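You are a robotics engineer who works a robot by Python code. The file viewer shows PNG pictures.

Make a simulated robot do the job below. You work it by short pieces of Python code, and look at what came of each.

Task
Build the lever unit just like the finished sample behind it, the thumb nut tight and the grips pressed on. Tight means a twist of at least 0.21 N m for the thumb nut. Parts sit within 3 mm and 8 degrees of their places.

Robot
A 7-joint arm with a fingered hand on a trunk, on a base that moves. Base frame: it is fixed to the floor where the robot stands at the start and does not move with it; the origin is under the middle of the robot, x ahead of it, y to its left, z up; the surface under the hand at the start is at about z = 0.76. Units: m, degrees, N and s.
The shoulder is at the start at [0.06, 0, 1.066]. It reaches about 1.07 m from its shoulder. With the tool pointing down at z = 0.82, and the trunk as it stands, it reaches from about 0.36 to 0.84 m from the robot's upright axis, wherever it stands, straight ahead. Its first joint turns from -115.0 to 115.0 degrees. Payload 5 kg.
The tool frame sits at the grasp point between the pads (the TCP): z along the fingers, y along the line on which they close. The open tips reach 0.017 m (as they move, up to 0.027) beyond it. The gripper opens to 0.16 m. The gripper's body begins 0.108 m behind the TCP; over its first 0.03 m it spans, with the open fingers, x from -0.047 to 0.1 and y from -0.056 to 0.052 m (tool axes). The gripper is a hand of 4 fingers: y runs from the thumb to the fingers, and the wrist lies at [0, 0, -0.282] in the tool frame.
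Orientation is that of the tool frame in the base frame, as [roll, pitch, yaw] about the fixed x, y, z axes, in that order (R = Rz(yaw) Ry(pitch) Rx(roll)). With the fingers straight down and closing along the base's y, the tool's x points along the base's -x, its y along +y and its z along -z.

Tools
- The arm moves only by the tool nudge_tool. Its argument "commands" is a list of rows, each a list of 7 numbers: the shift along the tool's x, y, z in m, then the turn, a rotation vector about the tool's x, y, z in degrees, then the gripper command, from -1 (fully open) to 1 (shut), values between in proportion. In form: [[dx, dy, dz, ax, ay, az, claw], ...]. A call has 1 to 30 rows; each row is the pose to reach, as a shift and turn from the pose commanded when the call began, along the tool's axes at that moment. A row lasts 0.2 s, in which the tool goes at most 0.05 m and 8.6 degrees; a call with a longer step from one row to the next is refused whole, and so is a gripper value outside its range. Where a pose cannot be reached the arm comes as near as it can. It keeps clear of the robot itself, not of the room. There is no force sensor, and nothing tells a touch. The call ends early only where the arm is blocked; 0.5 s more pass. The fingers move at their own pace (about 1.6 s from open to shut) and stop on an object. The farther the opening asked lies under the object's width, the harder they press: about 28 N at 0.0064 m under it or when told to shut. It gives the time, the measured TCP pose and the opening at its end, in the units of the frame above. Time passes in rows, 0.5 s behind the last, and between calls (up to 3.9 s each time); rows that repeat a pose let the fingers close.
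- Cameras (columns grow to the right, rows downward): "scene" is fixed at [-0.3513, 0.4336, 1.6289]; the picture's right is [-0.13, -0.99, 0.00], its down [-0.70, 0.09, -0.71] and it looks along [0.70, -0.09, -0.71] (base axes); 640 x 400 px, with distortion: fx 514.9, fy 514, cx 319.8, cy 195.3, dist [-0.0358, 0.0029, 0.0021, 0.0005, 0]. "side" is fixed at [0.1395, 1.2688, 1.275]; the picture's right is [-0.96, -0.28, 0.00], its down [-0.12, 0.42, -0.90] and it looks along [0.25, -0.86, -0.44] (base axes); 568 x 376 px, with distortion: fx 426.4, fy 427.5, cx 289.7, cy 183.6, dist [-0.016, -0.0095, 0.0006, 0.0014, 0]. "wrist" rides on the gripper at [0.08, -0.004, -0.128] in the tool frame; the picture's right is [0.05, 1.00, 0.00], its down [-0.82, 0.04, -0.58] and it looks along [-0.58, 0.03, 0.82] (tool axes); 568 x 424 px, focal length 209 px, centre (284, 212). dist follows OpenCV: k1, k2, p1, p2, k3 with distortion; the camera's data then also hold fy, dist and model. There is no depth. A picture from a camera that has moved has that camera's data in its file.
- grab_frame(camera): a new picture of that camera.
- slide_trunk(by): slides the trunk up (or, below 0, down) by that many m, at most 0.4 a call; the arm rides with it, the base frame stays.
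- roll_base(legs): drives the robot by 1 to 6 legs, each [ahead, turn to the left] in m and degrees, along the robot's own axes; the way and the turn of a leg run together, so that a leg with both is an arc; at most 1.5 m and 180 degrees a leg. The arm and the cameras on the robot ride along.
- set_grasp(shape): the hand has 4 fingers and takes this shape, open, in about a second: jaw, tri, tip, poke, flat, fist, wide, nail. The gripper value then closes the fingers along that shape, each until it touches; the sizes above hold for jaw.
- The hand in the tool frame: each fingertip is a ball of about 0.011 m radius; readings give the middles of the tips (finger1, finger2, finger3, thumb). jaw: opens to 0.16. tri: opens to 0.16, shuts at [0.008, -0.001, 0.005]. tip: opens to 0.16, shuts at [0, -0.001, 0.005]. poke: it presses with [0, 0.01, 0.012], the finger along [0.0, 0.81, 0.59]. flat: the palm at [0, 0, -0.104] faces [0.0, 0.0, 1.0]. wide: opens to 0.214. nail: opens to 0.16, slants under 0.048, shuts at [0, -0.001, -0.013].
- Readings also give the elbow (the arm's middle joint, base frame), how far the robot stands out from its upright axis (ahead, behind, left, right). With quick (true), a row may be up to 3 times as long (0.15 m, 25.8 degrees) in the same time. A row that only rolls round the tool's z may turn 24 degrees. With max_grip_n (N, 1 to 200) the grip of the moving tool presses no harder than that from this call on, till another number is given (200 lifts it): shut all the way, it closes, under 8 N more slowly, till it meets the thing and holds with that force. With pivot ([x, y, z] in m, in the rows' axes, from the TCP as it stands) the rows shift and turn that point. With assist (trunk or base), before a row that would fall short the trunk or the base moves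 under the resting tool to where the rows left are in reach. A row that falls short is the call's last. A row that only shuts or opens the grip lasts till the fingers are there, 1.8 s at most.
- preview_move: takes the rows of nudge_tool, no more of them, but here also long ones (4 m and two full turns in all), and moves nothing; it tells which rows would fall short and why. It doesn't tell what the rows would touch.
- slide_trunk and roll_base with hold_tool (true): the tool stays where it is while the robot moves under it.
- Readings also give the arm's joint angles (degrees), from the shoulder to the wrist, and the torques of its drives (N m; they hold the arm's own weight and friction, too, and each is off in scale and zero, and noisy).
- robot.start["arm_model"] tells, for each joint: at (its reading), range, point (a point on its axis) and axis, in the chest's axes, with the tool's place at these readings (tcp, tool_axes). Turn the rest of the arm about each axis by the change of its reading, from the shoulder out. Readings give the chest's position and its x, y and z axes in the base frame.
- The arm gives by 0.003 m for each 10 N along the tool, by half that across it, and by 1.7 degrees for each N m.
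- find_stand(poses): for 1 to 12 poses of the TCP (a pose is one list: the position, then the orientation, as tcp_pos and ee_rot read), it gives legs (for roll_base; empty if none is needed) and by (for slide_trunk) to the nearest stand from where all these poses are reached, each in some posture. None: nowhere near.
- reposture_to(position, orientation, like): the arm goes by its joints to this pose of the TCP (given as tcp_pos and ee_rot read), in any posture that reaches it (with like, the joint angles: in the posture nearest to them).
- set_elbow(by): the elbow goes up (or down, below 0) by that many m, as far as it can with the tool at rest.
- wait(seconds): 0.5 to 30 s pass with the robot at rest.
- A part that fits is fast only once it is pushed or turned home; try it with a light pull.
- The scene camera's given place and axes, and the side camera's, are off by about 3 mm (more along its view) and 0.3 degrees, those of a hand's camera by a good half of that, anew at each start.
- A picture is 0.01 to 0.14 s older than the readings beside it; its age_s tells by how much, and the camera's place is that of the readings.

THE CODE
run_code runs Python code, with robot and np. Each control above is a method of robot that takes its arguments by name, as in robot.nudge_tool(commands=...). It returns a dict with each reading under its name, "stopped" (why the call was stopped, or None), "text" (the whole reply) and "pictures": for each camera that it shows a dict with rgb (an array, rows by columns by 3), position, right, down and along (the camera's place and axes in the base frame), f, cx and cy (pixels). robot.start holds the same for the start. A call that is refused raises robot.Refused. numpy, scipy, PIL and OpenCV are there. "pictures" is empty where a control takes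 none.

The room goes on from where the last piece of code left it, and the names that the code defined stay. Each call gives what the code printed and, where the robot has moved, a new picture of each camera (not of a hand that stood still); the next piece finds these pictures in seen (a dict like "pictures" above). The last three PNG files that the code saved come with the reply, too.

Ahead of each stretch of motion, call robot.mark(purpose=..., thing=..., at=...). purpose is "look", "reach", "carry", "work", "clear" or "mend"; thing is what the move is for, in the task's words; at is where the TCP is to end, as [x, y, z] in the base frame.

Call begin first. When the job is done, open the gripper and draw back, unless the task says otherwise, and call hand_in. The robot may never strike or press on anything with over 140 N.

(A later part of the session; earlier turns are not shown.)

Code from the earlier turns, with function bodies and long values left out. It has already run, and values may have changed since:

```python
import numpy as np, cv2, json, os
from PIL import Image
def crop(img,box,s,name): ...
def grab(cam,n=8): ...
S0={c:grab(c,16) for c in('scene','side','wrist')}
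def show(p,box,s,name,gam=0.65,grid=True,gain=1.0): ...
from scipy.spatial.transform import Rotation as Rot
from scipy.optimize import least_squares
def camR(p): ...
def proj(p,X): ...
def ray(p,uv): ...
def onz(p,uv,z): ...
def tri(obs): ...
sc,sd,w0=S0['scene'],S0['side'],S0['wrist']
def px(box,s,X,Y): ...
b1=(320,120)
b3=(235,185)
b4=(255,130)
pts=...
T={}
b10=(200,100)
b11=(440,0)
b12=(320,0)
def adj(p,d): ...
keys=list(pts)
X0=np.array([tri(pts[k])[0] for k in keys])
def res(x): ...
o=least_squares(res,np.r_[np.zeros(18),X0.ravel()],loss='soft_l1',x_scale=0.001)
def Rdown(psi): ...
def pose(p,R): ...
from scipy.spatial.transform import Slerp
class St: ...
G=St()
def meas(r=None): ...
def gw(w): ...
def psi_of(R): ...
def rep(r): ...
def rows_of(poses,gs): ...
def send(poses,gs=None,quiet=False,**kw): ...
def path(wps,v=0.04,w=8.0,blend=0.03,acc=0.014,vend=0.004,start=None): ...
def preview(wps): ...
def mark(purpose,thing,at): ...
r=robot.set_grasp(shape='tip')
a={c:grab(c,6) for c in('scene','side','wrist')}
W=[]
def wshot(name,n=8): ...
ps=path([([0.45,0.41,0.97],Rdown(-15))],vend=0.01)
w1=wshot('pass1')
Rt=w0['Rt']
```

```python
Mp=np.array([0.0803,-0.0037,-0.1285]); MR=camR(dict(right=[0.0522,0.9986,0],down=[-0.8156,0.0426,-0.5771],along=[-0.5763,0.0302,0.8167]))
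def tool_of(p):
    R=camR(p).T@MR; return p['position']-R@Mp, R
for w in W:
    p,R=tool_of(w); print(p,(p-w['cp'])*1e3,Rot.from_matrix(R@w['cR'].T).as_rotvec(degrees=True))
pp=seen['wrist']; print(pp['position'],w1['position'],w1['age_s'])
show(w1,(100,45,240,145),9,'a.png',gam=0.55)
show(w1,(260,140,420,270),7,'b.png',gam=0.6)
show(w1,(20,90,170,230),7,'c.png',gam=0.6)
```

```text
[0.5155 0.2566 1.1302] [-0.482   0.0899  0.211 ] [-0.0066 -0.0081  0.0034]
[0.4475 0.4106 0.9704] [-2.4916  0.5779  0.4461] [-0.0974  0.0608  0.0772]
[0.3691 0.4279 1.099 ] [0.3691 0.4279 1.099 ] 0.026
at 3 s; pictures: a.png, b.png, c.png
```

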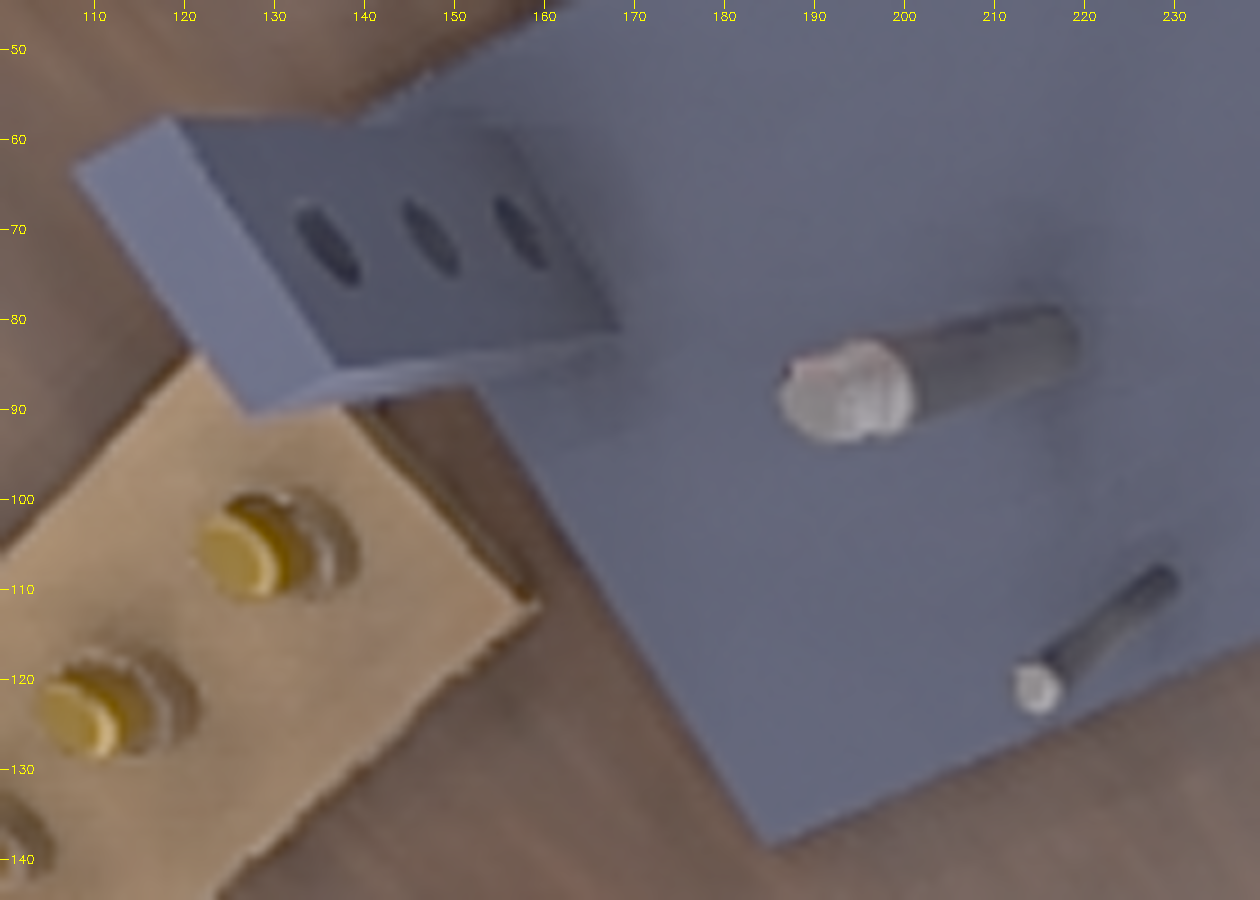

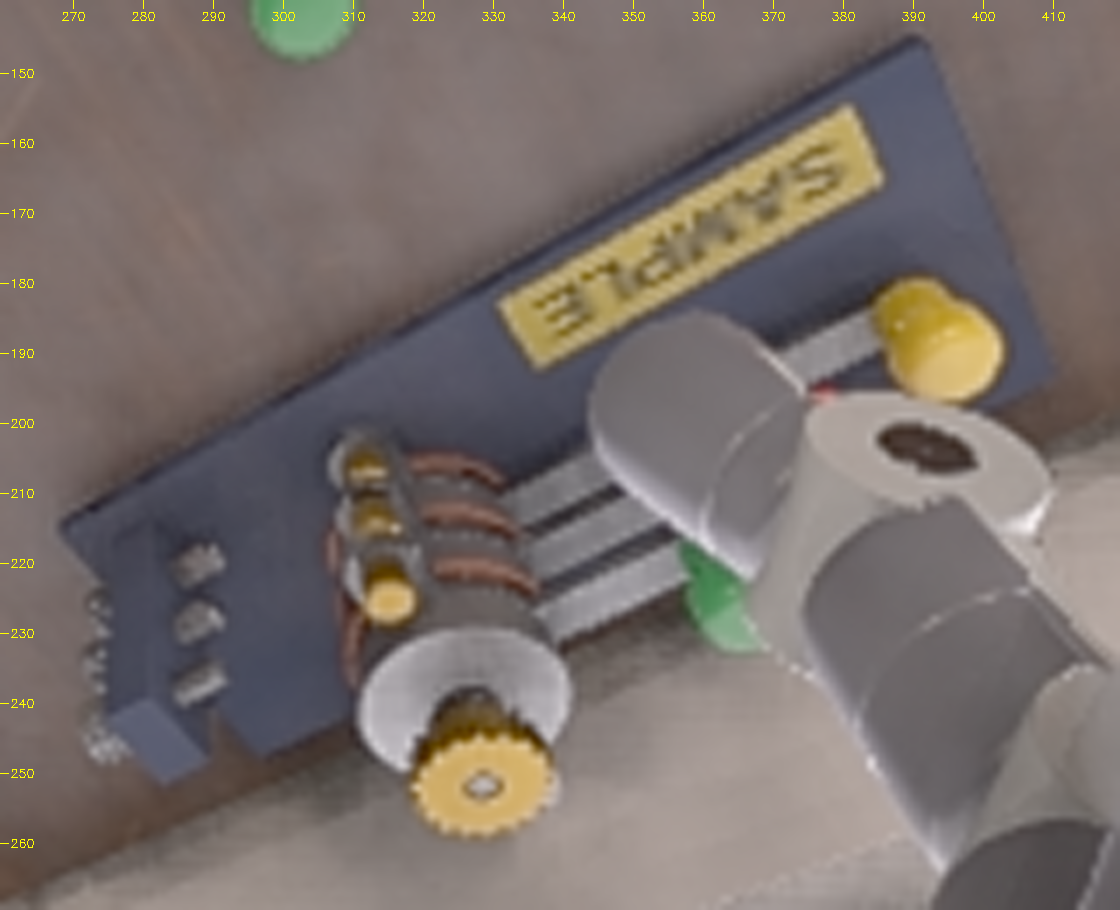

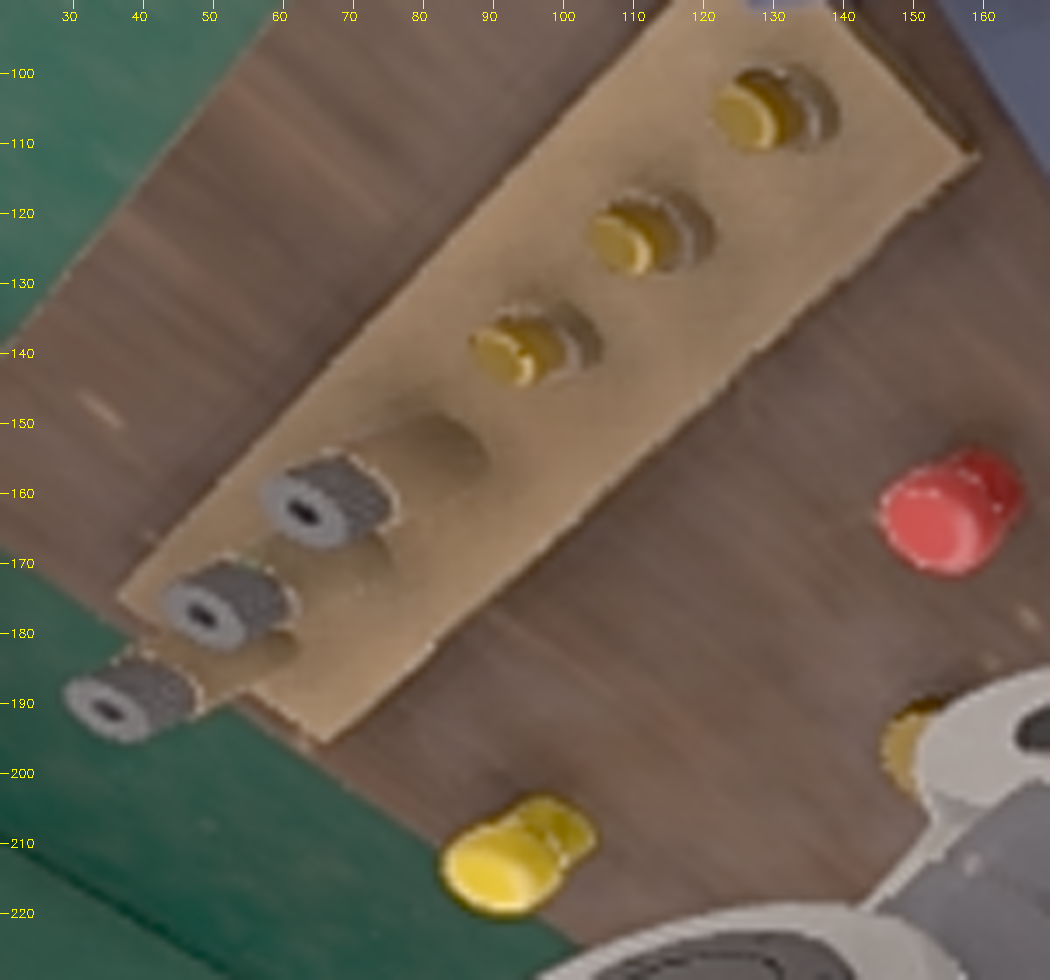

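```python
def now():
    p=robot.grab_frame(camera='wrist')['pictures']['wrist']; return tool_of(p)
def rep(r):
    G.r=r; p,R=now(); G.mp,G.mR=p,R
    G.log.append({k:v for k,v in r.items() if k not in('pictures','text')}|{'cp':G.p.copy(),'cR':G.R.copy(),'cg':G.g,'mp':p,'mR':R})
    print('t',r['t'],'stopped',r['stopped'],'tcp',p,'err mm',np.round((p-G.p)*1e3,2),'rot err',np.round(Rot.from_matrix(R@G.R.T).as_rotvec(degrees=True),2),'psi %.2f'%psi_of(R),'w',r['width'],'read-cam',np.round((r['tcp_pos']-p)*1e3,1))
    print('  tips',r['fingertips']); print('  q',r['joint angles'],'tau',r['joint torques'],'chest',r['chest position'])
mark('reach','first friction disc',[0.359,0.616,0.784])
ps=path([([0.365,0.61,0.87],Rdown(-34)),([0.3605,0.6155,0.825],Rdown(-34))])
send(ps,list(np.linspace(G.g,gw(0.070),len(ps)-3))+[gw(0.070)]*3)
w2=wshot('above d1')
show(w2,(0,0,568,424),2,'a.png')
print(seen.keys())
```

```text
t 5.5 stopped None tcp [0.3586 0.6149 0.8251] err mm [-1.93 -0.58  0.05] rot err [-0.08  0.01 -0.21] psi -34.21 w 0.0692 read-cam [-1.4 -0.1 -1. ]
  tips [[0.0298, 0.125, -0.0149], [-0.0002, 0.0443, 0.0058], [-0.03, 0.1249, -0.0156], [-0.0001, -0.0475, 0.0039]]
  q [-54.3, 52.5, 17.2, 70.1, -35.1, 70.2, -2.2] tau [0.4, -31.09, 3.23, -7.2, 0.17, -0.06, -0.07] chest [0.0001, 0.0006, 1.0646]
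dict_keys(['scene', 'wrist', 'side'])
at 6 s; pictures: scene, wrist, side, a.png
```

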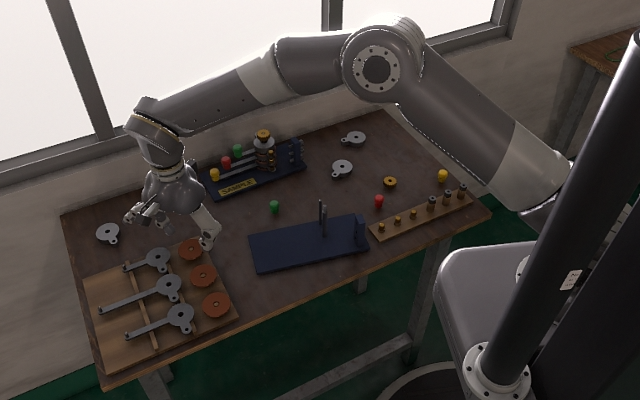

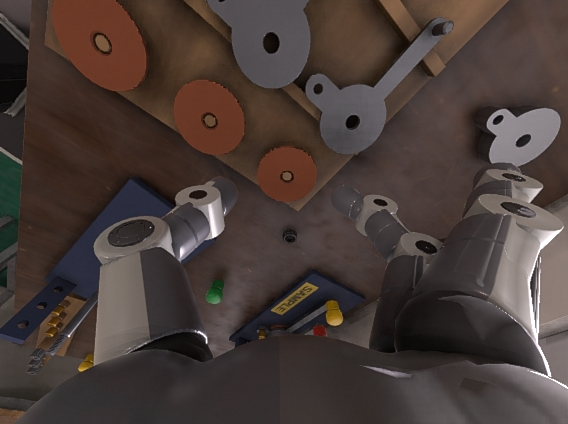

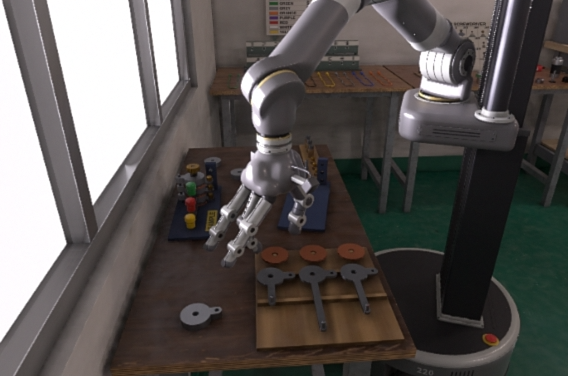

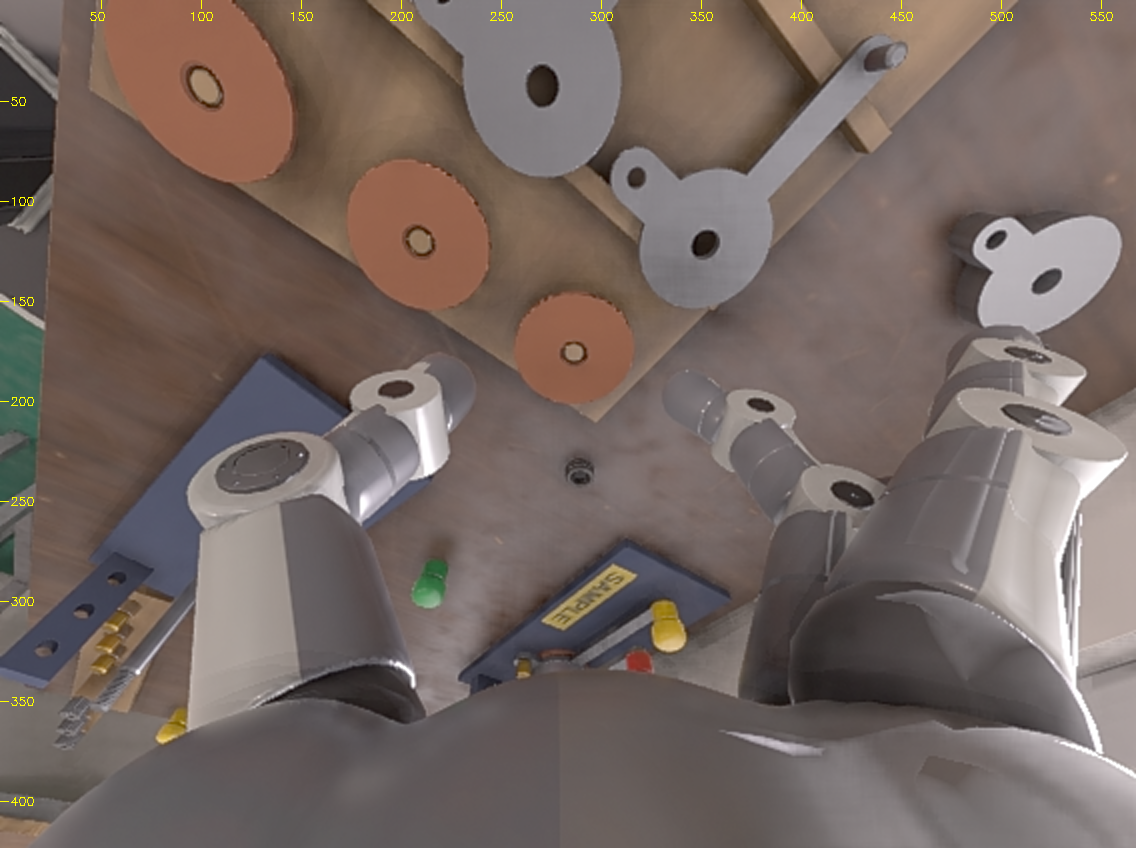

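```python
from scipy.ndimage import map_coordinates, gaussian_filter
import scipy.sparse as sp
PAR={}; PRI={}
def par(k,v,s=None,force=False):
    if k not in PAR or force:
        PAR[k]=float(v)
        if s: PRI[k]=(float(v),s)
for i,a in enumerate('xyz'):
    par('wc'+a,0,0.0017); par('wr'+a,0,0.003)
    par('sc'+a,o.x[i],0.003); par('sr'+a,o.x[3+i],0.005); par('dc'+a,o.x[6+i],0.003); par('dr'+a,o.x[9+i],0.005)
    for k in('sc','sr','dc','dr'): PRI[k+a]=(0,PRI[k+a][1])
par('wcx0',-0.25,0.3); par('wcy0',-0.25,0.3); par('wf',0,0.05)
def kind(p): return 'w' if 'dist' not in p else ('s' if p['f']>500 else 'd')
def cal(p,P=None):
    P=P or PAR; k=kind(p)
    if '_R' not in p: p['_R']=camR(p); p['_Rt']=p['_R'].T@MR
    dc=np.array([P[k+'c'+a] for a in 'xyz']); dr=np.array([P[k+'r'+a] for a in 'xyz'])
    q={kk:p[kk] for kk in('f','cx','cy','fy','dist') if kk in p}
    if k=='w':
        dc=p['_Rt']@dc; dr=p['_Rt']@dr; q['cx']+=P['wcx0']; q['cy']+=P['wcy0']; q['f']+=P['wf']
        n=p.get('name')
        if n is not None and n+'_dx' in P: dc=dc+np.array([P[n+'_d'+a] for a in 'xyz'])
    q['position']=p['position']+dc; q['R']=p['_R']@cv2.Rodrigues(dr)[0].T
    return q
_camR=camR
def camR(p): return p['R'] if 'R' in p else _camR(p)
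def circ(c,r,a0=0,a1=360,n=48,R=None):
    a=np.radians(np.linspace(a0,a1,n,endpoint=(a1-a0)<360))
    E=np.eye(3) if R is None else R
    X=np.array(c)+r*(np.outer(np.cos(a),E[:,0])+np.outer(np.sin(a),E[:,1])); Tn=-np.outer(np.sin(a),E[:,0])+np.outer(np.cos(a),E[:,1])
    return X,Tn
def seg(a,b,n=20,t0=0.05,t1=0.95):
    a=np.array(a,float);b=np.array(b,float);t=np.linspace(t0,t1,n)
    return a+np.outer(t,b-a),np.tile((b-a)/np.linalg.norm(b-a),(n,1))
def cat(*L): return np.vstack([l[0] for l in L]),np.vstack([l[1] for l in L])
def silh(a,b,r,C,n=12,side=(1,-1),t0=0.05,t1=0.95):
    a=np.array(a,float);b=np.array(b,float);ax=(b-a)/np.linalg.norm(b-a)
    d=C-a; d=d-ax*(d@ax); D=np.linalg.norm(d); d/=D; e=np.cross(ax,d); c=r/D; s=np.sqrt(1-c*c)
    return cat(*[seg(a+r*(c*d+k*s*e),b+r*(c*d+k*s*e),n,t0,t1) for k in side])
def imgf(p):
    if '_im' not in p:
        a=p['avg'] if 'avg' in p else p['rgb'].astype(np.float32)
        Y=a@np.array([0.299,0.587,0.114],np.float32)
        p['_im']=np.stack([Y,0.35*(a[...,0]-Y),0.35*(a[...,2]-Y)],0)
        from scipy.ndimage import spline_filter
        p['_im']=np.array([spline_filter(c) for c in p['_im']])
    return p['_im']
def edges(p,uv,nn,s,thr,pol=0):
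    im=imgf(p); t=np.arange(-s-1,s+1.01,0.25); tg=np.c_[-nn[:,1],nn[:,0]]
    prof=0
    for o_ in(-0.6,0,0.6):
        xy=uv[:,None,:]+t[None,:,None]*nn[:,None,:]+o_*tg[:,None,:]
        prof=prof+np.array([map_coordinates(c,[xy[...,1],xy[...,0]],order=3,prefilter=False,mode='nearest') for c in im])/3
    d=prof[...,4:]-prof[...,:-4]; g=np.sqrt((d**2).sum(0)); tt=t[2:-2]
    if pol: g=np.where(d[0]*pol>0,g,0)
    gi=(g*np.exp(-(tt/(1.5*s))**2))[:,1:-1].argmax(1)+1; i=np.arange(len(uv))
    for _ in range(2):
        gi=np.where((g[i,np.minimum(gi+1,g.shape[1]-1)]>g[i,gi])&(gi<g.shape[1]-2),gi+1,np.where((g[i,gi-1]>g[i,gi])&(gi>1),gi-1,gi))
    y0,y1,y2=g[i,gi-1],g[i,gi],g[i,gi+1]; den=y0-2*y1+y2
    off=tt[gi]+0.25*np.where(den<-1e-6,0.5*(y0-y2)/np.minimum(den,-1e-6),0)
    H,Wd=im.shape[1:]
    ok=(y1>thr)&(y1>=y0)&(y1>=y2)&(uv[:,0]>2)&(uv[:,0]<Wd-3)&(uv[:,1]>2)&(uv[:,1]<H-3)
    return uv+off[:,None]*nn,ok
class F:
    def __init__(s,p,fn,thr=3,w=1,pol=0,name='',mask=None): s.p=p;s.fn=fn;s.thr=thr;s.w=w;s.pol=pol;s.name=name;s.e=None;s.mask=mask
    def assoc(s,sr):
        q=cal(s.p); X,Tn=s.fn(PAR,q['position']); uv=proj(q,X); d=proj(q,X+1e-4*Tn)-uv; d/=np.linalg.norm(d,axis=1)[:,None]
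        s.n=np.c_[-d[:,1],d[:,0]]; s.e,s.ok=edges(s.p,uv,s.n,sr,s.thr,s.pol)
        if s.mask is not None: s.ok&=s.mask(uv)
    def res(s,P,q=None):
        q=q or cal(s.p,P); X,_=s.fn(P,q['position']); return (((proj(q,X)-s.e)*s.n).sum(1)*s.w)[s.ok]
class Pt:
    def __init__(s,p,fn,uv,w=1,name=''): s.p=p;s.fn=fn;s.uv=np.array(uv,float);s.w=w;s.name=name
    def assoc(s,sr): pass
    def res(s,P,q=None):
        q=q or cal(s.p,P); return (proj(q,s.fn(P))[0]-s.uv)*s.w
class Rec(dict):
    def __getitem__(s,k): s.used.add(k); return dict.__getitem__(s,k)
def fit(fs,free,srs=(3,2,1.2,1.0),sig=0.2,verbose=True,it=4):
    free=list(free); idx={k:i for i,k in enumerate(free)}
    for sr in srs:
        if sr:
            for f in fs: f.assoc(sr)
        deps=[]
        for f in fs:
            P=Rec(PAR);P.used=set(); f.res(P); deps.append([k for k in P.used if k in idx])
        for _ in range(it):
            H=np.zeros((len(free),)*2); b=np.zeros(len(free))
            for f,dp in zip(fs,deps):
                r=f.res(PAR)
                if not len(r) or not dp: continue
                J=np.zeros((len(r),len(dp)))
                for j,k in enumerate(dp):
                    v=PAR[k]; PAR[k]=v+1e-6; J[:,j]=(f.res(PAR)-r)/1e-6; PAR[k]=v
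                c=max(0.3,0.35*(sr or 0)); wt=1/(1+(r/f.w/c)**2)/sig**2
                ii=[idx[k] for k in dp]; H[np.ix_(ii,ii)]+=J.T@(J*wt[:,None]); b[ii]+=J.T@(r*wt)
            for k in free:
                m,s_=PRI.get(k,(PAR[k],0.05)); H[idx[k],idx[k]]+=1/s_**2; b[idx[k]]+=(PAR[k]-m)/s_**2
            dx=-np.linalg.solve(H,b)
            for k in free: PAR[k]+=dx[idx[k]]
    sd_=np.sqrt(np.diag(np.linalg.inv(H)))
    if verbose:
        print('  '.join('%s=%.2f±%.2f'%(k,PAR[k]*1e3,s_*1e3) for k,s_ in zip(free,sd_)))
        if verbose>1: print('; '.join('%s/%s n%d %.2f(%.2f)'%(f.p.get('name',kind(f.p)),f.name,len(r),np.median(np.abs(r/f.w)) if len(r) else 0,np.median(r/f.w) if len(r) else 0) for f in fs for r in [f.res(PAR)]))
def draw(p,fs,box,s,name,gam=0.6,extra=(),gain=1.0):
    a=show(p,box,s,None,gam=gam,gain=gain); q=cal(p)
    def P2(uv): return (int((uv[0]-box[0]+0.5)*s),int((uv[1]-box[1]+0.5)*s))
    for f in fs:
        if f.p is not p: continue
        if isinstance(f,Pt): cv2.drawMarker(a,P2(proj(q,f.fn(PAR))[0]),(0,255,0),0,9); cv2.circle(a,P2(f.uv),2,(255,0,0),-1); continue
        if f.e is not None:
            for e in f.e[f.ok]: cv2.circle(a,P2(e),1,(255,0,0),-1)
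        for uv in proj(q,f.fn(PAR,q['position'])[0]): cv2.circle(a,P2(uv),1,(0,255,0),-1)
    for X in extra:
        for uv in proj(q,X): cv2.circle(a,P2(uv),1,(0,255,255),-1)
    if name: Image.fromarray(a).save(name)
    return a
sc['name']='sc';sd['name']='sd'
def V(P,n): return np.array([P[n+'x'],P[n+'y'],P[n+'z']])
def Rz(a): return np.array([[np.cos(a),-np.sin(a),0],[np.sin(a),np.cos(a),0],[0,0,1.]])
par('disc_r',0.028);par('disc_z',0.7795);par('hub_r',0.026);par('lev_z',0.7808);par('hole_r',0.0045);par('lug_d',0.036);par('lug_r',0.009);par('lugh_r',0.003);par('arm_w',0.006)
par('sp_r',0.026);par('sp_z',0.7725);par('sp_d',0.035);par('spl_r',0.009);par('sph_r',0.0045);par('splh_r',0.003)
for n in('d1','d2','d3','LS','LL','LM','spA','spB','spC'):
    par(n+'x',T[n][0]);par(n+'y',T[n][1])
    if n[0]=='L': par(n+'a',np.radians(21))
    if n[0]=='s': d=T[n+'lug']-T[n]; par(n+'a',np.arctan2(d[1],d[0]))
LEN={'LS':0.068,'LM':0.100,'LL':0.132}
def f_disc(p,n): return [F(p,lambda P,C:circ([P[n+'x'],P[n+'y'],P['disc_z']],P['disc_r']),name=n)]
def lever_feats(p,pose_fn,L,name,arm=True):
    def hub(P,C): c,R=pose_fn(P); return cat(circ(c,P['hub_r'],-155,72,36,R),circ(c,P['hub_r'],108,155,8,R))
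    def hole(P,C): c,R=pose_fn(P); return circ(c,P['hole_r'],n=16,R=R)
    def lugh(P,C): c,R=pose_fn(P); return circ(c-R[:,0]*P['lug_d'],P['lugh_r'],n=12,R=R)
    def lug(P,C): c,R=pose_fn(P); return circ(c-R[:,0]*P['lug_d'],P['lug_r'],90,270,12,R)
    def arm_(P,C):
        c,R=pose_fn(P); return cat(*[seg(c+R@[k*P['arm_w'],0.03,0],c+R@[k*P['arm_w'],L-0.01,0],14) for k in(1,-1)])
    return [F(p,f,name=name+f.__name__) for f in ((hub,hole,lugh,lug,arm_) if arm else (hub,hole,lugh,lug))]
def f_lever(p,n): return lever_feats(p,lambda P:(np.array([P[n+'x'],P[n+'y'],P['lev_z']]),Rz(P[n+'a'])),LEN[n],n)
def spacer_feats(p,pose_fn,name):
    def hub(P,C): c,R=pose_fn(P); return circ(c,P['sp_r'],25,335,44,R)
    def hole(P,C): c,R=pose_fn(P); return circ(c,P['sph_r'],n=16,R=R)
    def lugh(P,C): c,R=pose_fn(P); return circ(c+R[:,0]*P['sp_d'],P['splh_r'],n=12,R=R)
    def lug(P,C): c,R=pose_fn(P); return circ(c+R[:,0]*P['sp_d'],P['spl_r'],-90,90,12,R)
    return [F(p,f,name=name+f.__name__,thr=8) for f in(hub,hole,lugh,lug)]
def f_spacer(p,n): return spacer_feats(p,lambda P:(np.array([P[n+'x'],P[n+'y'],P['sp_z']]),Rz(P[n+'a'])),n)
FS=[]
for p in(sc,sd,w2):
    for n in('d1','d2','d3'): FS+=f_disc(p,n)
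for p in(w0,w1): FS+=f_disc(p,'d1')
for p in(sc,sd):
    for n in('LS','LL','LM'): FS+=f_lever(p,n)
    FS+=f_spacer(p,'spA')
FS+=f_lever(w2,'LS')+f_lever(w2,'LL')+f_lever(w0,'LS')+f_spacer(w2,'spA')+f_spacer(w0,'spA')
for p in(sc,w0,w1):
    for n in('spB','spC'): FS+=f_spacer(p,n)
draw(w2,FS,(40,0,568,220),2,'a.png'); draw(w1,FS,(190,180,260,280),8,'b.png'); draw(sc,FS,(80,210,240,350),6,'c.png')
```

```text
at 6 s; pictures: a.png, b.png, c.png
```

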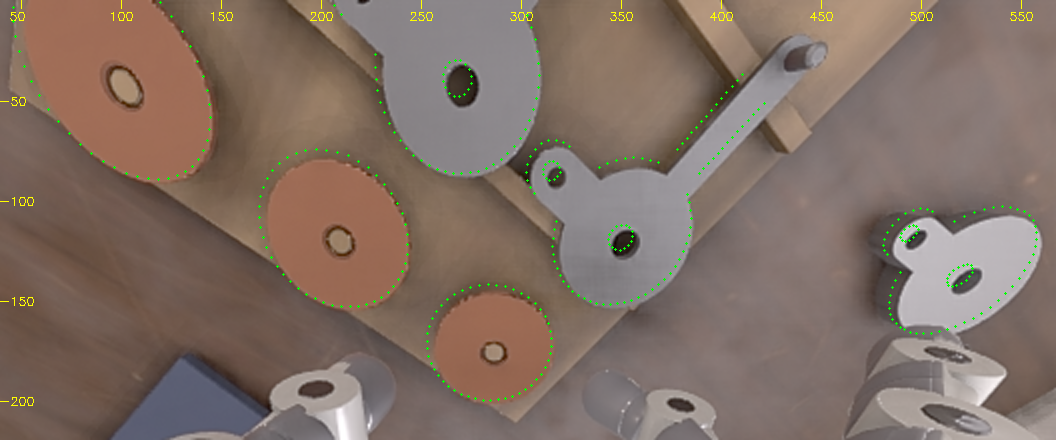

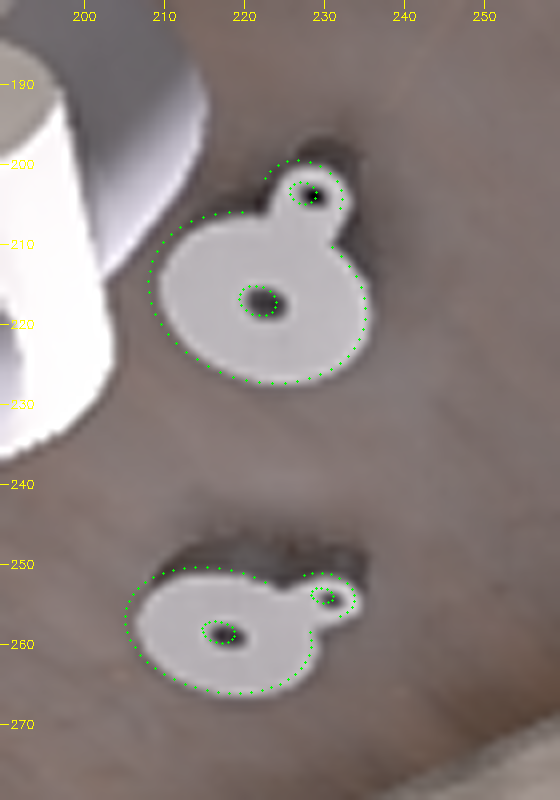

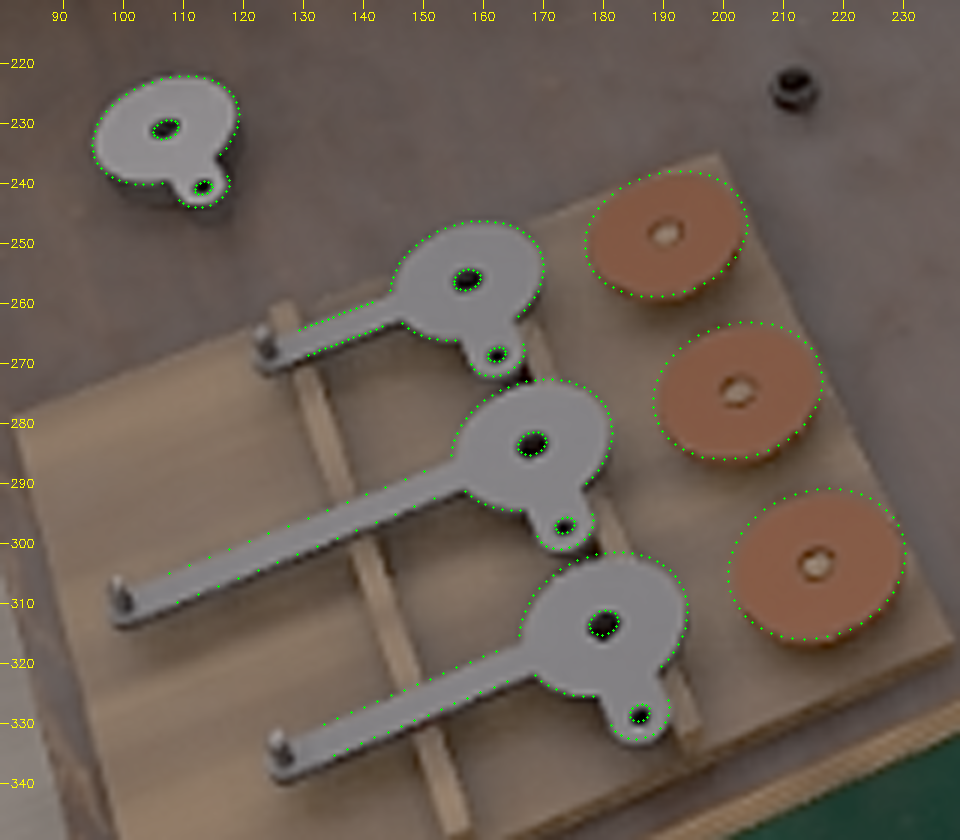

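```python
par('Bx',0.3688);par('By',0.3315);par('Bz',0.767);par('Ba',np.radians(8.3))
def B(P,v,u,h): return V(P,'B')+Rz(P['Ba'])@np.array([v,u,h])
def toB(X): return (np.array(X)-V(PAR,'B'))@Rz(PAR['Ba'])
for k in('pl_FL','pl_NL','pl_FR','pl_NR','post_top','guide_top'): print(k,toB(T[k]))
bb=(100,45)
c1,csc,csd,c2=cal(w1),cal(sc),cal(sd),cal(w2)
TW={'t_in_near':[(w1,px(bb,9,170,116)),(sc,px(b3,8,995,310)),(sd,px(b4,10,728,298))],
't_in_far':[(w1,px(bb,9,337,370)),(sc,px(b3,8,965,243)),(sd,px(b4,10,632,295))],
't_out_near':[(w1,px(bb,9,73,167)),(sc,px(b3,8,1042,300))],
't_out_far':[(w1,px(bb,9,249,418)),(sc,px(b3,8,1013,233))],
'h3':[(w1,px(bb,9,329,246)),(sd,px(b4,10,672,347))],
'h2':[(w1,px(bb,9,431,239)),(sd,px(b4,10,672,424))],
'h1':[(w1,px(bb,9,520,233)),(sd,px(b4,10,670,503))]}
for k,ob in TW.items():
    X,f=tri([(cal(p),uv) for p,uv in ob]); print(k,toB(X),f.round(1))
PAR['disc_r']=0.027;PAR['hub_r']=0.025;PAR['sp_r']=0.025;PAR['arm_w']=0.005;PAR['lug_r']=0.0085;PAR['spl_r']=0.008
CAM=[k+a for k in('wc','wr','sc','sr','dc','dr') for a in 'xyz']+['wcx0','wcy0']
OBJ=[n+a for n in('d1','d2','d3') for a in 'xy']+[n+a for n in('LS','LL','LM','spA','spB','spC') for a in 'xya']
DIM='disc_r disc_z hub_r lev_z hole_r lug_d lug_r lugh_r arm_w sp_r sp_z sp_d spl_r sph_r splh_r'.split()
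big=[f for f in FS if 'hole' not in f.name and 'lugh' not in f.name]
fit(big,CAM+OBJ+['disc_z','lev_z','sp_z'],srs=(4,3,2),verbose=0)
fit(FS,CAM+OBJ+DIM,srs=(1.5,1.2,1.0),verbose=2)
draw(w2,FS,(160,0,400,210),5,'a.png'); draw(w2,FS,(0,260,130,390),8,'b.png')
```

```text
pl_FL [0.0463 0.1613 0.0019]
pl_NL [-0.0597  0.1601  0.0011]
pl_FR [ 0.048  -0.0848 -0.0012]
pl_NR [-0.0596 -0.0836  0.0011]
post_top [-0.0008  0.0008  0.0966]
guide_top [0.0349 0.0007 0.078 ]
t_in_near [-0.0481 -0.0578  0.0742] [-0.5  0.1 -0.6  0.3 -0.8  0.5]
t_in_far [-0.0227 -0.0585  0.0731] [-0.5 -0.1 -0.4  0.1 -0.9  0.6]
t_out_near [-0.0481 -0.0711  0.0743] [-0.1  0.1 -0.2  0.2]
t_out_far [-0.0223 -0.0724  0.0722] [-0.1  0.1 -0.2  0.2]
h3 [-0.0349 -0.057   0.061 ] [-0.1 -0.1 -0.5  0.1]
h2 [-0.0349 -0.0563  0.0391] [-0.2 -0.2 -0.7  0.2]
h1 [-0.0351 -0.056   0.0163] [-0.2 -0.2 -0.7  0.2]
wcx=-3.72±0.72  wcy=-2.85±0.77  wcz=-0.92±1.34  wrx=0.98±0.34  wry=-0.55±0.70  wrz=-3.87±1.12  scx=12.98±1.17  scy=-2.07±1.61  scz=-7.50±1.46  srx=-3.61±0.51  sry=1.89±0.64  srz=7.09±1.10  dcx=1.78±1.11  dcy=-5.13±1.17  dcz=3.72±1.47  drx=6.40±0.87  dry=4.65±0.78  drz=2.05±1.21  wcx0=-703.88±152.41  wcy0=-1033.76±186.02  d1x=363.96±0.51  d1y=612.35±0.77  d2x=293.03±0.57  d2y=584.95±0.85  d3x=222.39±0.62  d3y=557.89±0.93  LSx=350.10±0.52  LSy=678.59±0.78  LSa=369.40±1.28  LLx=278.39±0.57  LLy=650.93±0.86  LLa=370.02±1.38  LMx=206.71±0.62  LMy=623.34±0.94  LMa=372.22±1.60  spAx=440.41±0.47  spAy=797.23±0.70  spAa=-2604.30±1.77  spBx=587.10±0.63  spBy=258.81±0.61  spBa=2456.93±2.87  spCx=696.33±0.66  spCy=204.99±0.53  spCa=1817.00±3.56  disc_r=26.71±0.02  disc_z=783.50±1.35  hub_r=24.90±0.03  lev_z=784.43±1.35  hole_r=5.18±0.02  lug_d=36.06±0.06  lug_r=8.93±0.04  lugh_r=3.13±0.04  arm_w=6.03±0.02  sp_r=25.00±0.03  sp_z=776.59±1.35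  sp_d=35.00±0.06  spl_r=7.96±0.04  sph_r=4.94±0.04  splh_r=3.33±0.04
sc/d1 n47 0.37(-0.21); sc/d2 n45 0.12(-0.04); sc/d3 n44 0.22(-0.02); sd/d1 n47 0.12(0.04); sd/d2 n44 0.11(-0.04); sd/d3 n47 0.08(-0.06); above d1/d1 n47 0.21(-0.06); above d1/d2 n48 0.20(0.05); above d1/d3 n36 0.24(-0.10); start/d1 n48 0.08(-0.01); pass1/d1 n27 0.65(0.51); sc/LShub n44 0.06(0.02); sc/LShole n16 0.14(0.14); sc/LSlugh n12 0.06(-0.04); sc/LSlug n12 0.16(0.16); sc/LSarm_ n28 0.04(-0.03); sc/LLhub n44 0.09(0.04); sc/LLhole n16 0.07(0.07); sc/LLlugh n12 0.17(0.17); sc/LLlug n12 0.10(0.09); sc/LLarm_ n28 0.07(-0.03); sc/LMhub n44 0.08(0.04); sc/LMhole n16 0.11(0.10); sc/LMlugh n12 0.10(0.10); sc/LMlug n12 0.06(-0.04); sc/LMarm_ n28 0.06(-0.03); sc/spAhub n44 0.11(0.10); sc/spAhole n16 0.06(0.03); sc/spAlugh n12 0.04(0.04); sc/spAlug n12 0.10(0.08); sd/LShub n39 0.07(-0.06); sd/LShole n16 0.18(0.18); sd/LSlugh n12 0.09(0.09); sd/LSlug n12 0.14(-0.10); sd/LSarm_ n28 0.14(-0.09); sd/LLhub n43 0.17(-0.16); sd/LLhole n16 0.34(0.34); sd/LLlugh n12 0.10(0.10); sd/LLlug n10 0.17(-0.03); sd/LLarm_ n28 0.12(0.04); sd/LMhub n40 0.09(-0.08); sd/LMhole n13 0.10(0.04); sd/LMlugh n12 0.12(0.12); sd/LMlug n10 0.05(-0.05); sd/LMarm_ n28 0.05(0.00); sd/spAhub n44 0.05(-0.02); sd/spAhole n16 0.06(0.04); sd/spAlugh n12 0.07(0.06); sd/spAlug n12 0.04(-0.00); above d1/LShub n43 0.09(0.03); above d1/LShole n16 0.15(-0.15); above d1/LSlugh n12 0.27(-0.27); above d1/LSlug n12 0.10(-0.03); above d1/LSarm_ n28 0.05(0.05); above d1/LLhub n36 0.13(0.01); above d1/LLhole n16 0.10(-0.10); above d1/LLlugh n0 0.00(0.00); above d1/LLlug n2 0.02(0.01); above d1/LLarm_ n0 0.00(0.00); start/LShub n36 0.11(-0.05); start/LShole n16 0.12(0.12); start/LSlugh n0 0.00(0.00); start/LSlug n0 0.00(0.00); start/LSarm_ n2 0.15(-0.15); above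 d1/spAhub n41 0.10(0.01); above d1/spAhole n16 0.33(-0.33); above d1/spAlugh n12 0.27(-0.27); above d1/spAlug n12 0.07(0.01); start/spAhub n26 0.09(-0.06); start/spAhole n16 0.06(0.04); start/spAlugh n7 0.09(0.00); start/spAlug n6 0.07(-0.07); sc/spBhub n44 0.06(0.04); sc/spBhole n16 0.05(-0.03); sc/spBlugh n12 0.14(0.06); sc/spBlug n12 0.10(0.03); sc/spChub n44 0.06(0.02); sc/spChole n16 0.18(0.18); sc/spClugh n12 0.09(0.08); sc/spClug n12 0.14(-0.10); start/spBhub n44 0.08(-0.07); start/spBhole n16 0.11(0.11); start/spBlugh n12 0.12(0.12); start/spBlug n12 0.11(0.06); start/spChub n44 0.08(-0.07); start/spChole n16 0.10(0.10); start/spClugh n12 0.10(0.08); start/spClug n12 0.03(0.02); pass1/spBhub n44 0.07(-0.06); pass1/spBhole n16 0.05(0.01); pass1/spBlugh n12 0.11(0.11); pass1/spBlug n12 0.13(-0.13); pass1/spChub n44 0.10(-0.07); pass1/spChole n16 0.08(0.07); pass1/spClugh n12 0.07(0.06); pass1/spClug n12 0.04(-0.03)
at 6 s; pictures: a.png, b.png
```

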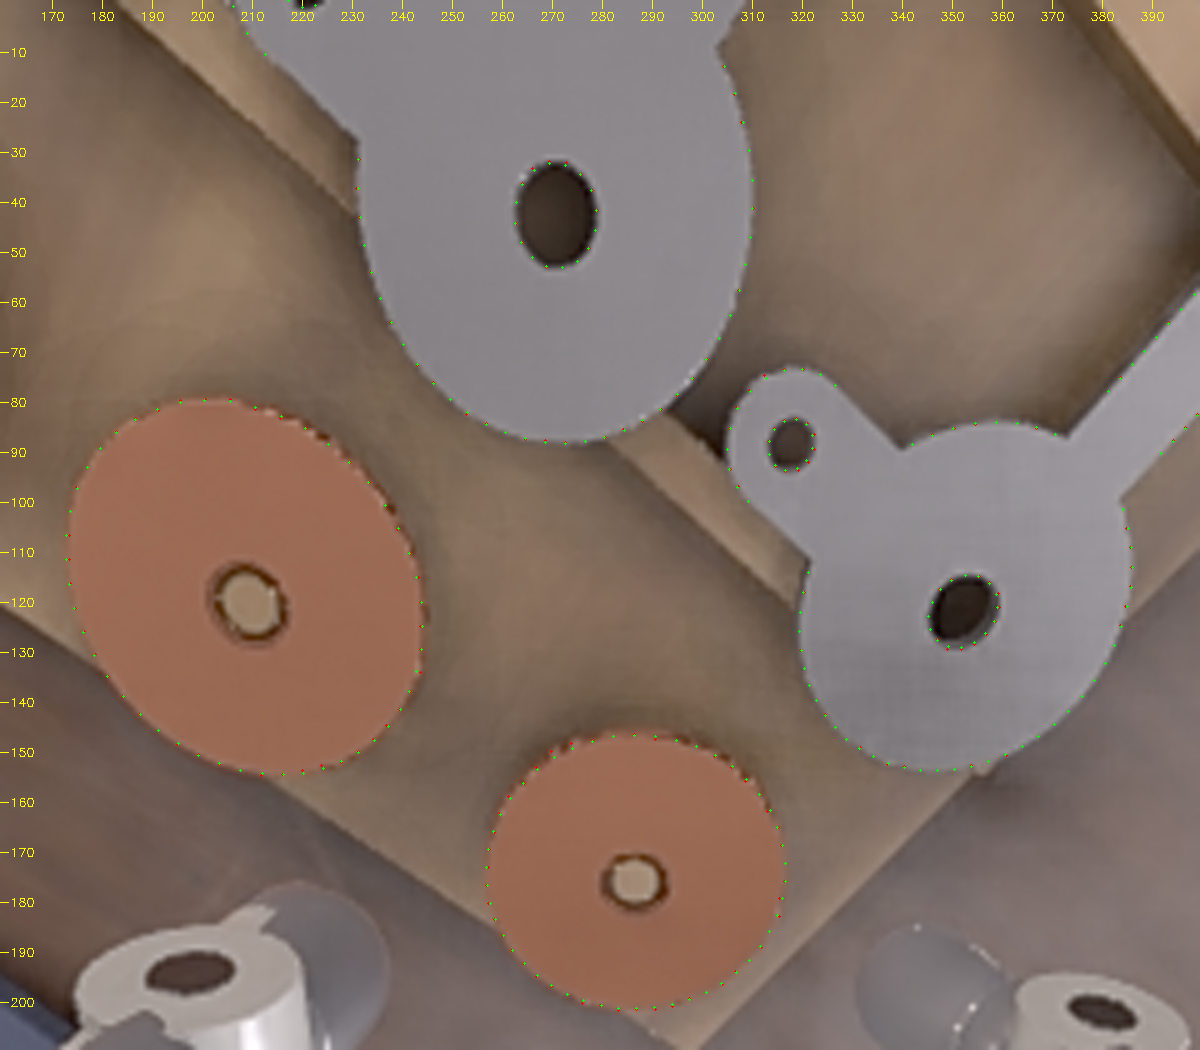

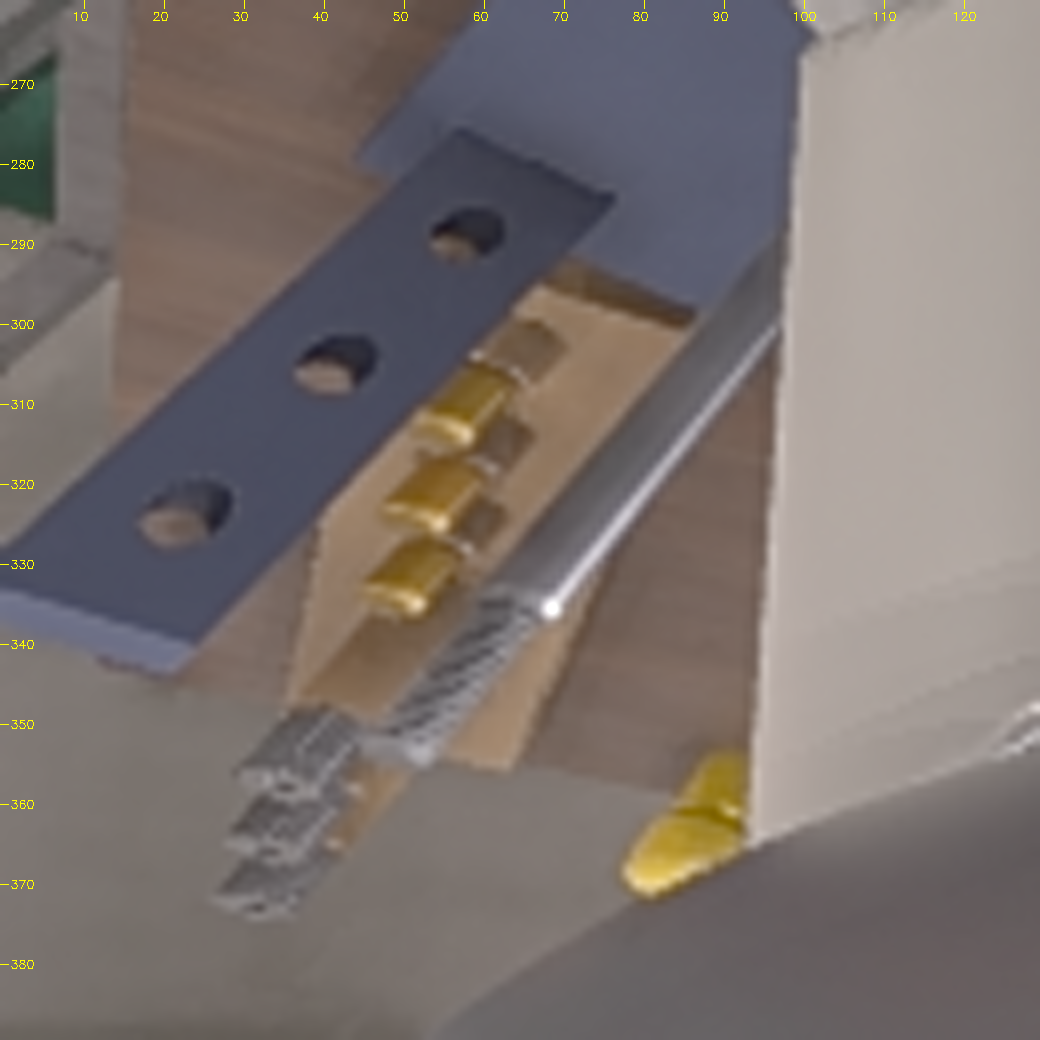

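```python
par('v0',0.060);par('v1',0.047);par('u0',0.084);par('u1',0.161);par('post_r',0.0045);par('post_h',0.097);par('thr_r',0.004);par('sh_h',0.075);par('guide_r',0.0025);par('guide_h',0.078)
par('tv',-0.036);par('tw',0.013);par('tu0',-0.058);par('tu1',-0.072);par('th',0.074);par('h1',0.016);par('hp',0.023);par('th_r',0.0045)
def f_plate(p,which='fnlr',**kw):
    out=[]
    E={'f':lambda P,C:seg(B(P,P['v1'],-P['u0'],0),B(P,P['v1'],P['u1'],0),30),
       'n':lambda P,C:seg(B(P,-P['v0'],-P['u0'],0),B(P,-P['v0'],P['u1'],0),30),
       'l':lambda P,C:seg(B(P,-P['v0'],P['u1'],0),B(P,P['v1'],P['u1'],0),20),
       'r':lambda P,C:seg(B(P,-P['v0'],-P['u0'],0),B(P,P['v1'],-P['u0'],0),20,0.45,0.95)}
    return [F(p,E[k],name='pl'+k,**kw) for k in which]
def f_post(p,t0=0.05,t1=0.95,**kw): return [F(p,lambda P,C:silh(B(P,0,0,0),B(P,0,0,P['sh_h']),P['post_r'],C,14,t0=t0,t1=t1),name='post',**kw)]
def f_guide(p,t0=0.05,t1=0.95,**kw): return [F(p,lambda P,C:silh(B(P,0.035,0,0),B(P,0.035,0,P['guide_h']),P['guide_r'],C,14,t0=t0,t1=t1),name='guide',**kw)]
def Rface(P): return Rz(P['Ba'])@np.array([[1,0,0],[0,0,-1],[0,1,0.]])
def f_tower(p,face='tu0',holes=(0,1,2),top=True,sides=(1,-1)):
    out=[F(p,(lambda P,C,i=i:circ(B(P,P['tv'],P[face],P['h1']+i*P['hp']),P['th_r'],n=16,R=Rface(P))),name='th%d'%i) for i in holes]
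    for k in sides: out.append(F(p,(lambda P,C,k=k:seg(B(P,P['tv']+k*P['tw'],P[face],0),B(P,P['tv']+k*P['tw'],P[face],P['th']),14,0.15)),name='tside%d'%k))
    if top:
        for u in('tu0','tu1'): out.append(F(p,(lambda P,C,u=u:seg(B(P,P['tv']-P['tw'],P[u],P['th']),B(P,P['tv']+P['tw'],P[u],P['th']),10,0.1,0.9)),name='ttop'+u))
    return out
def ball(c,r,C,a0,a1,Rt,n=16):
    d=c-C; D=np.linalg.norm(d); d=d/D; e1=Rt[:,2]-d*(d@Rt[:,2]); e1/=np.linalg.norm(e1); e2=np.cross(d,e1)
    return circ(c-d*r*r/D,r*np.sqrt(1-(r/D)**2),a0,a1,n,np.c_[e1,e2,d])
par('fin_r',0.011);par('thu_r',0.0125)
def f_tips(p,rng=((-100,40),(-15,100))):
    tp,Rt=tool_of(p); n=p['name']; tips=p['tips']
    par(n+'_fy',tips[1][1],0.0005);par(n+'_ty',tips[3][1],0.0005);par(n+'_fz',tips[1][2],0.0005);par(n+'_tz',tips[3][2],0.0005)
    return [F(p,lambda P,C:ball(tp+Rt@[0,P[n+'_fy'],P[n+'_fz']],P['fin_r'],C,*rng[0],Rt),name='fin'),F(p,lambda P,C:ball(tp+Rt@[0,P[n+'_ty'],P[n+'_tz']],P['thu_r'],C,*rng[1],Rt),name='thu')]
def tipP(p): return [p['name']+k for k in('_fy','_ty','_fz','_tz')]
w0['tips']=np.array([[0,0,0],[0,0.0905,0.0064],[0,0,0],[0,-0.0926,0.004]])
# first guess of the plate from the refined cameras
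Xp=tri([(cal(p),uv) for p,uv in pts['post_bot']]+[(cal(w1),px(bb,9,1048,340))])[0]; print(Xp)
PAR['Bx'],PAR['By'],PAR['Bz']=Xp
FB=f_plate(w1,'flr')+f_plate(w0,'flr')+f_plate(sc,'fr')+f_plate(sd,'f')+f_post(w1,0.05,0.8)+f_guide(w1,0.05,0.8)+f_post(sd,0.05,0.45)+f_guide(sd,0.05,0.45)+f_post(sc,0.05,0.6)+f_guide(sc,0.05,0.8)+f_tower(w1)+f_tower(w2,top=False)+f_post(w2,0.45,0.95)
FT=f_tips(w1)+f_tips(w2)+f_tips(w0)[1:]
a1=draw(w1,FB,(100,45,240,145),7,'a.png'); draw(w2,FB,(0,260,130,390),7,'b.png')
a=draw(w2,FT,(190,160,380,235),6,None); b=draw(w1,FT,(170,160,380,235),6,None)[:,:a.shape[1]]
Image.fromarray(np.vstack([a,b])).save('c.png')
```

```text
[0.3743 0.3303 0.7711]
at 6 s; pictures: a.png, b.png, c.png
```

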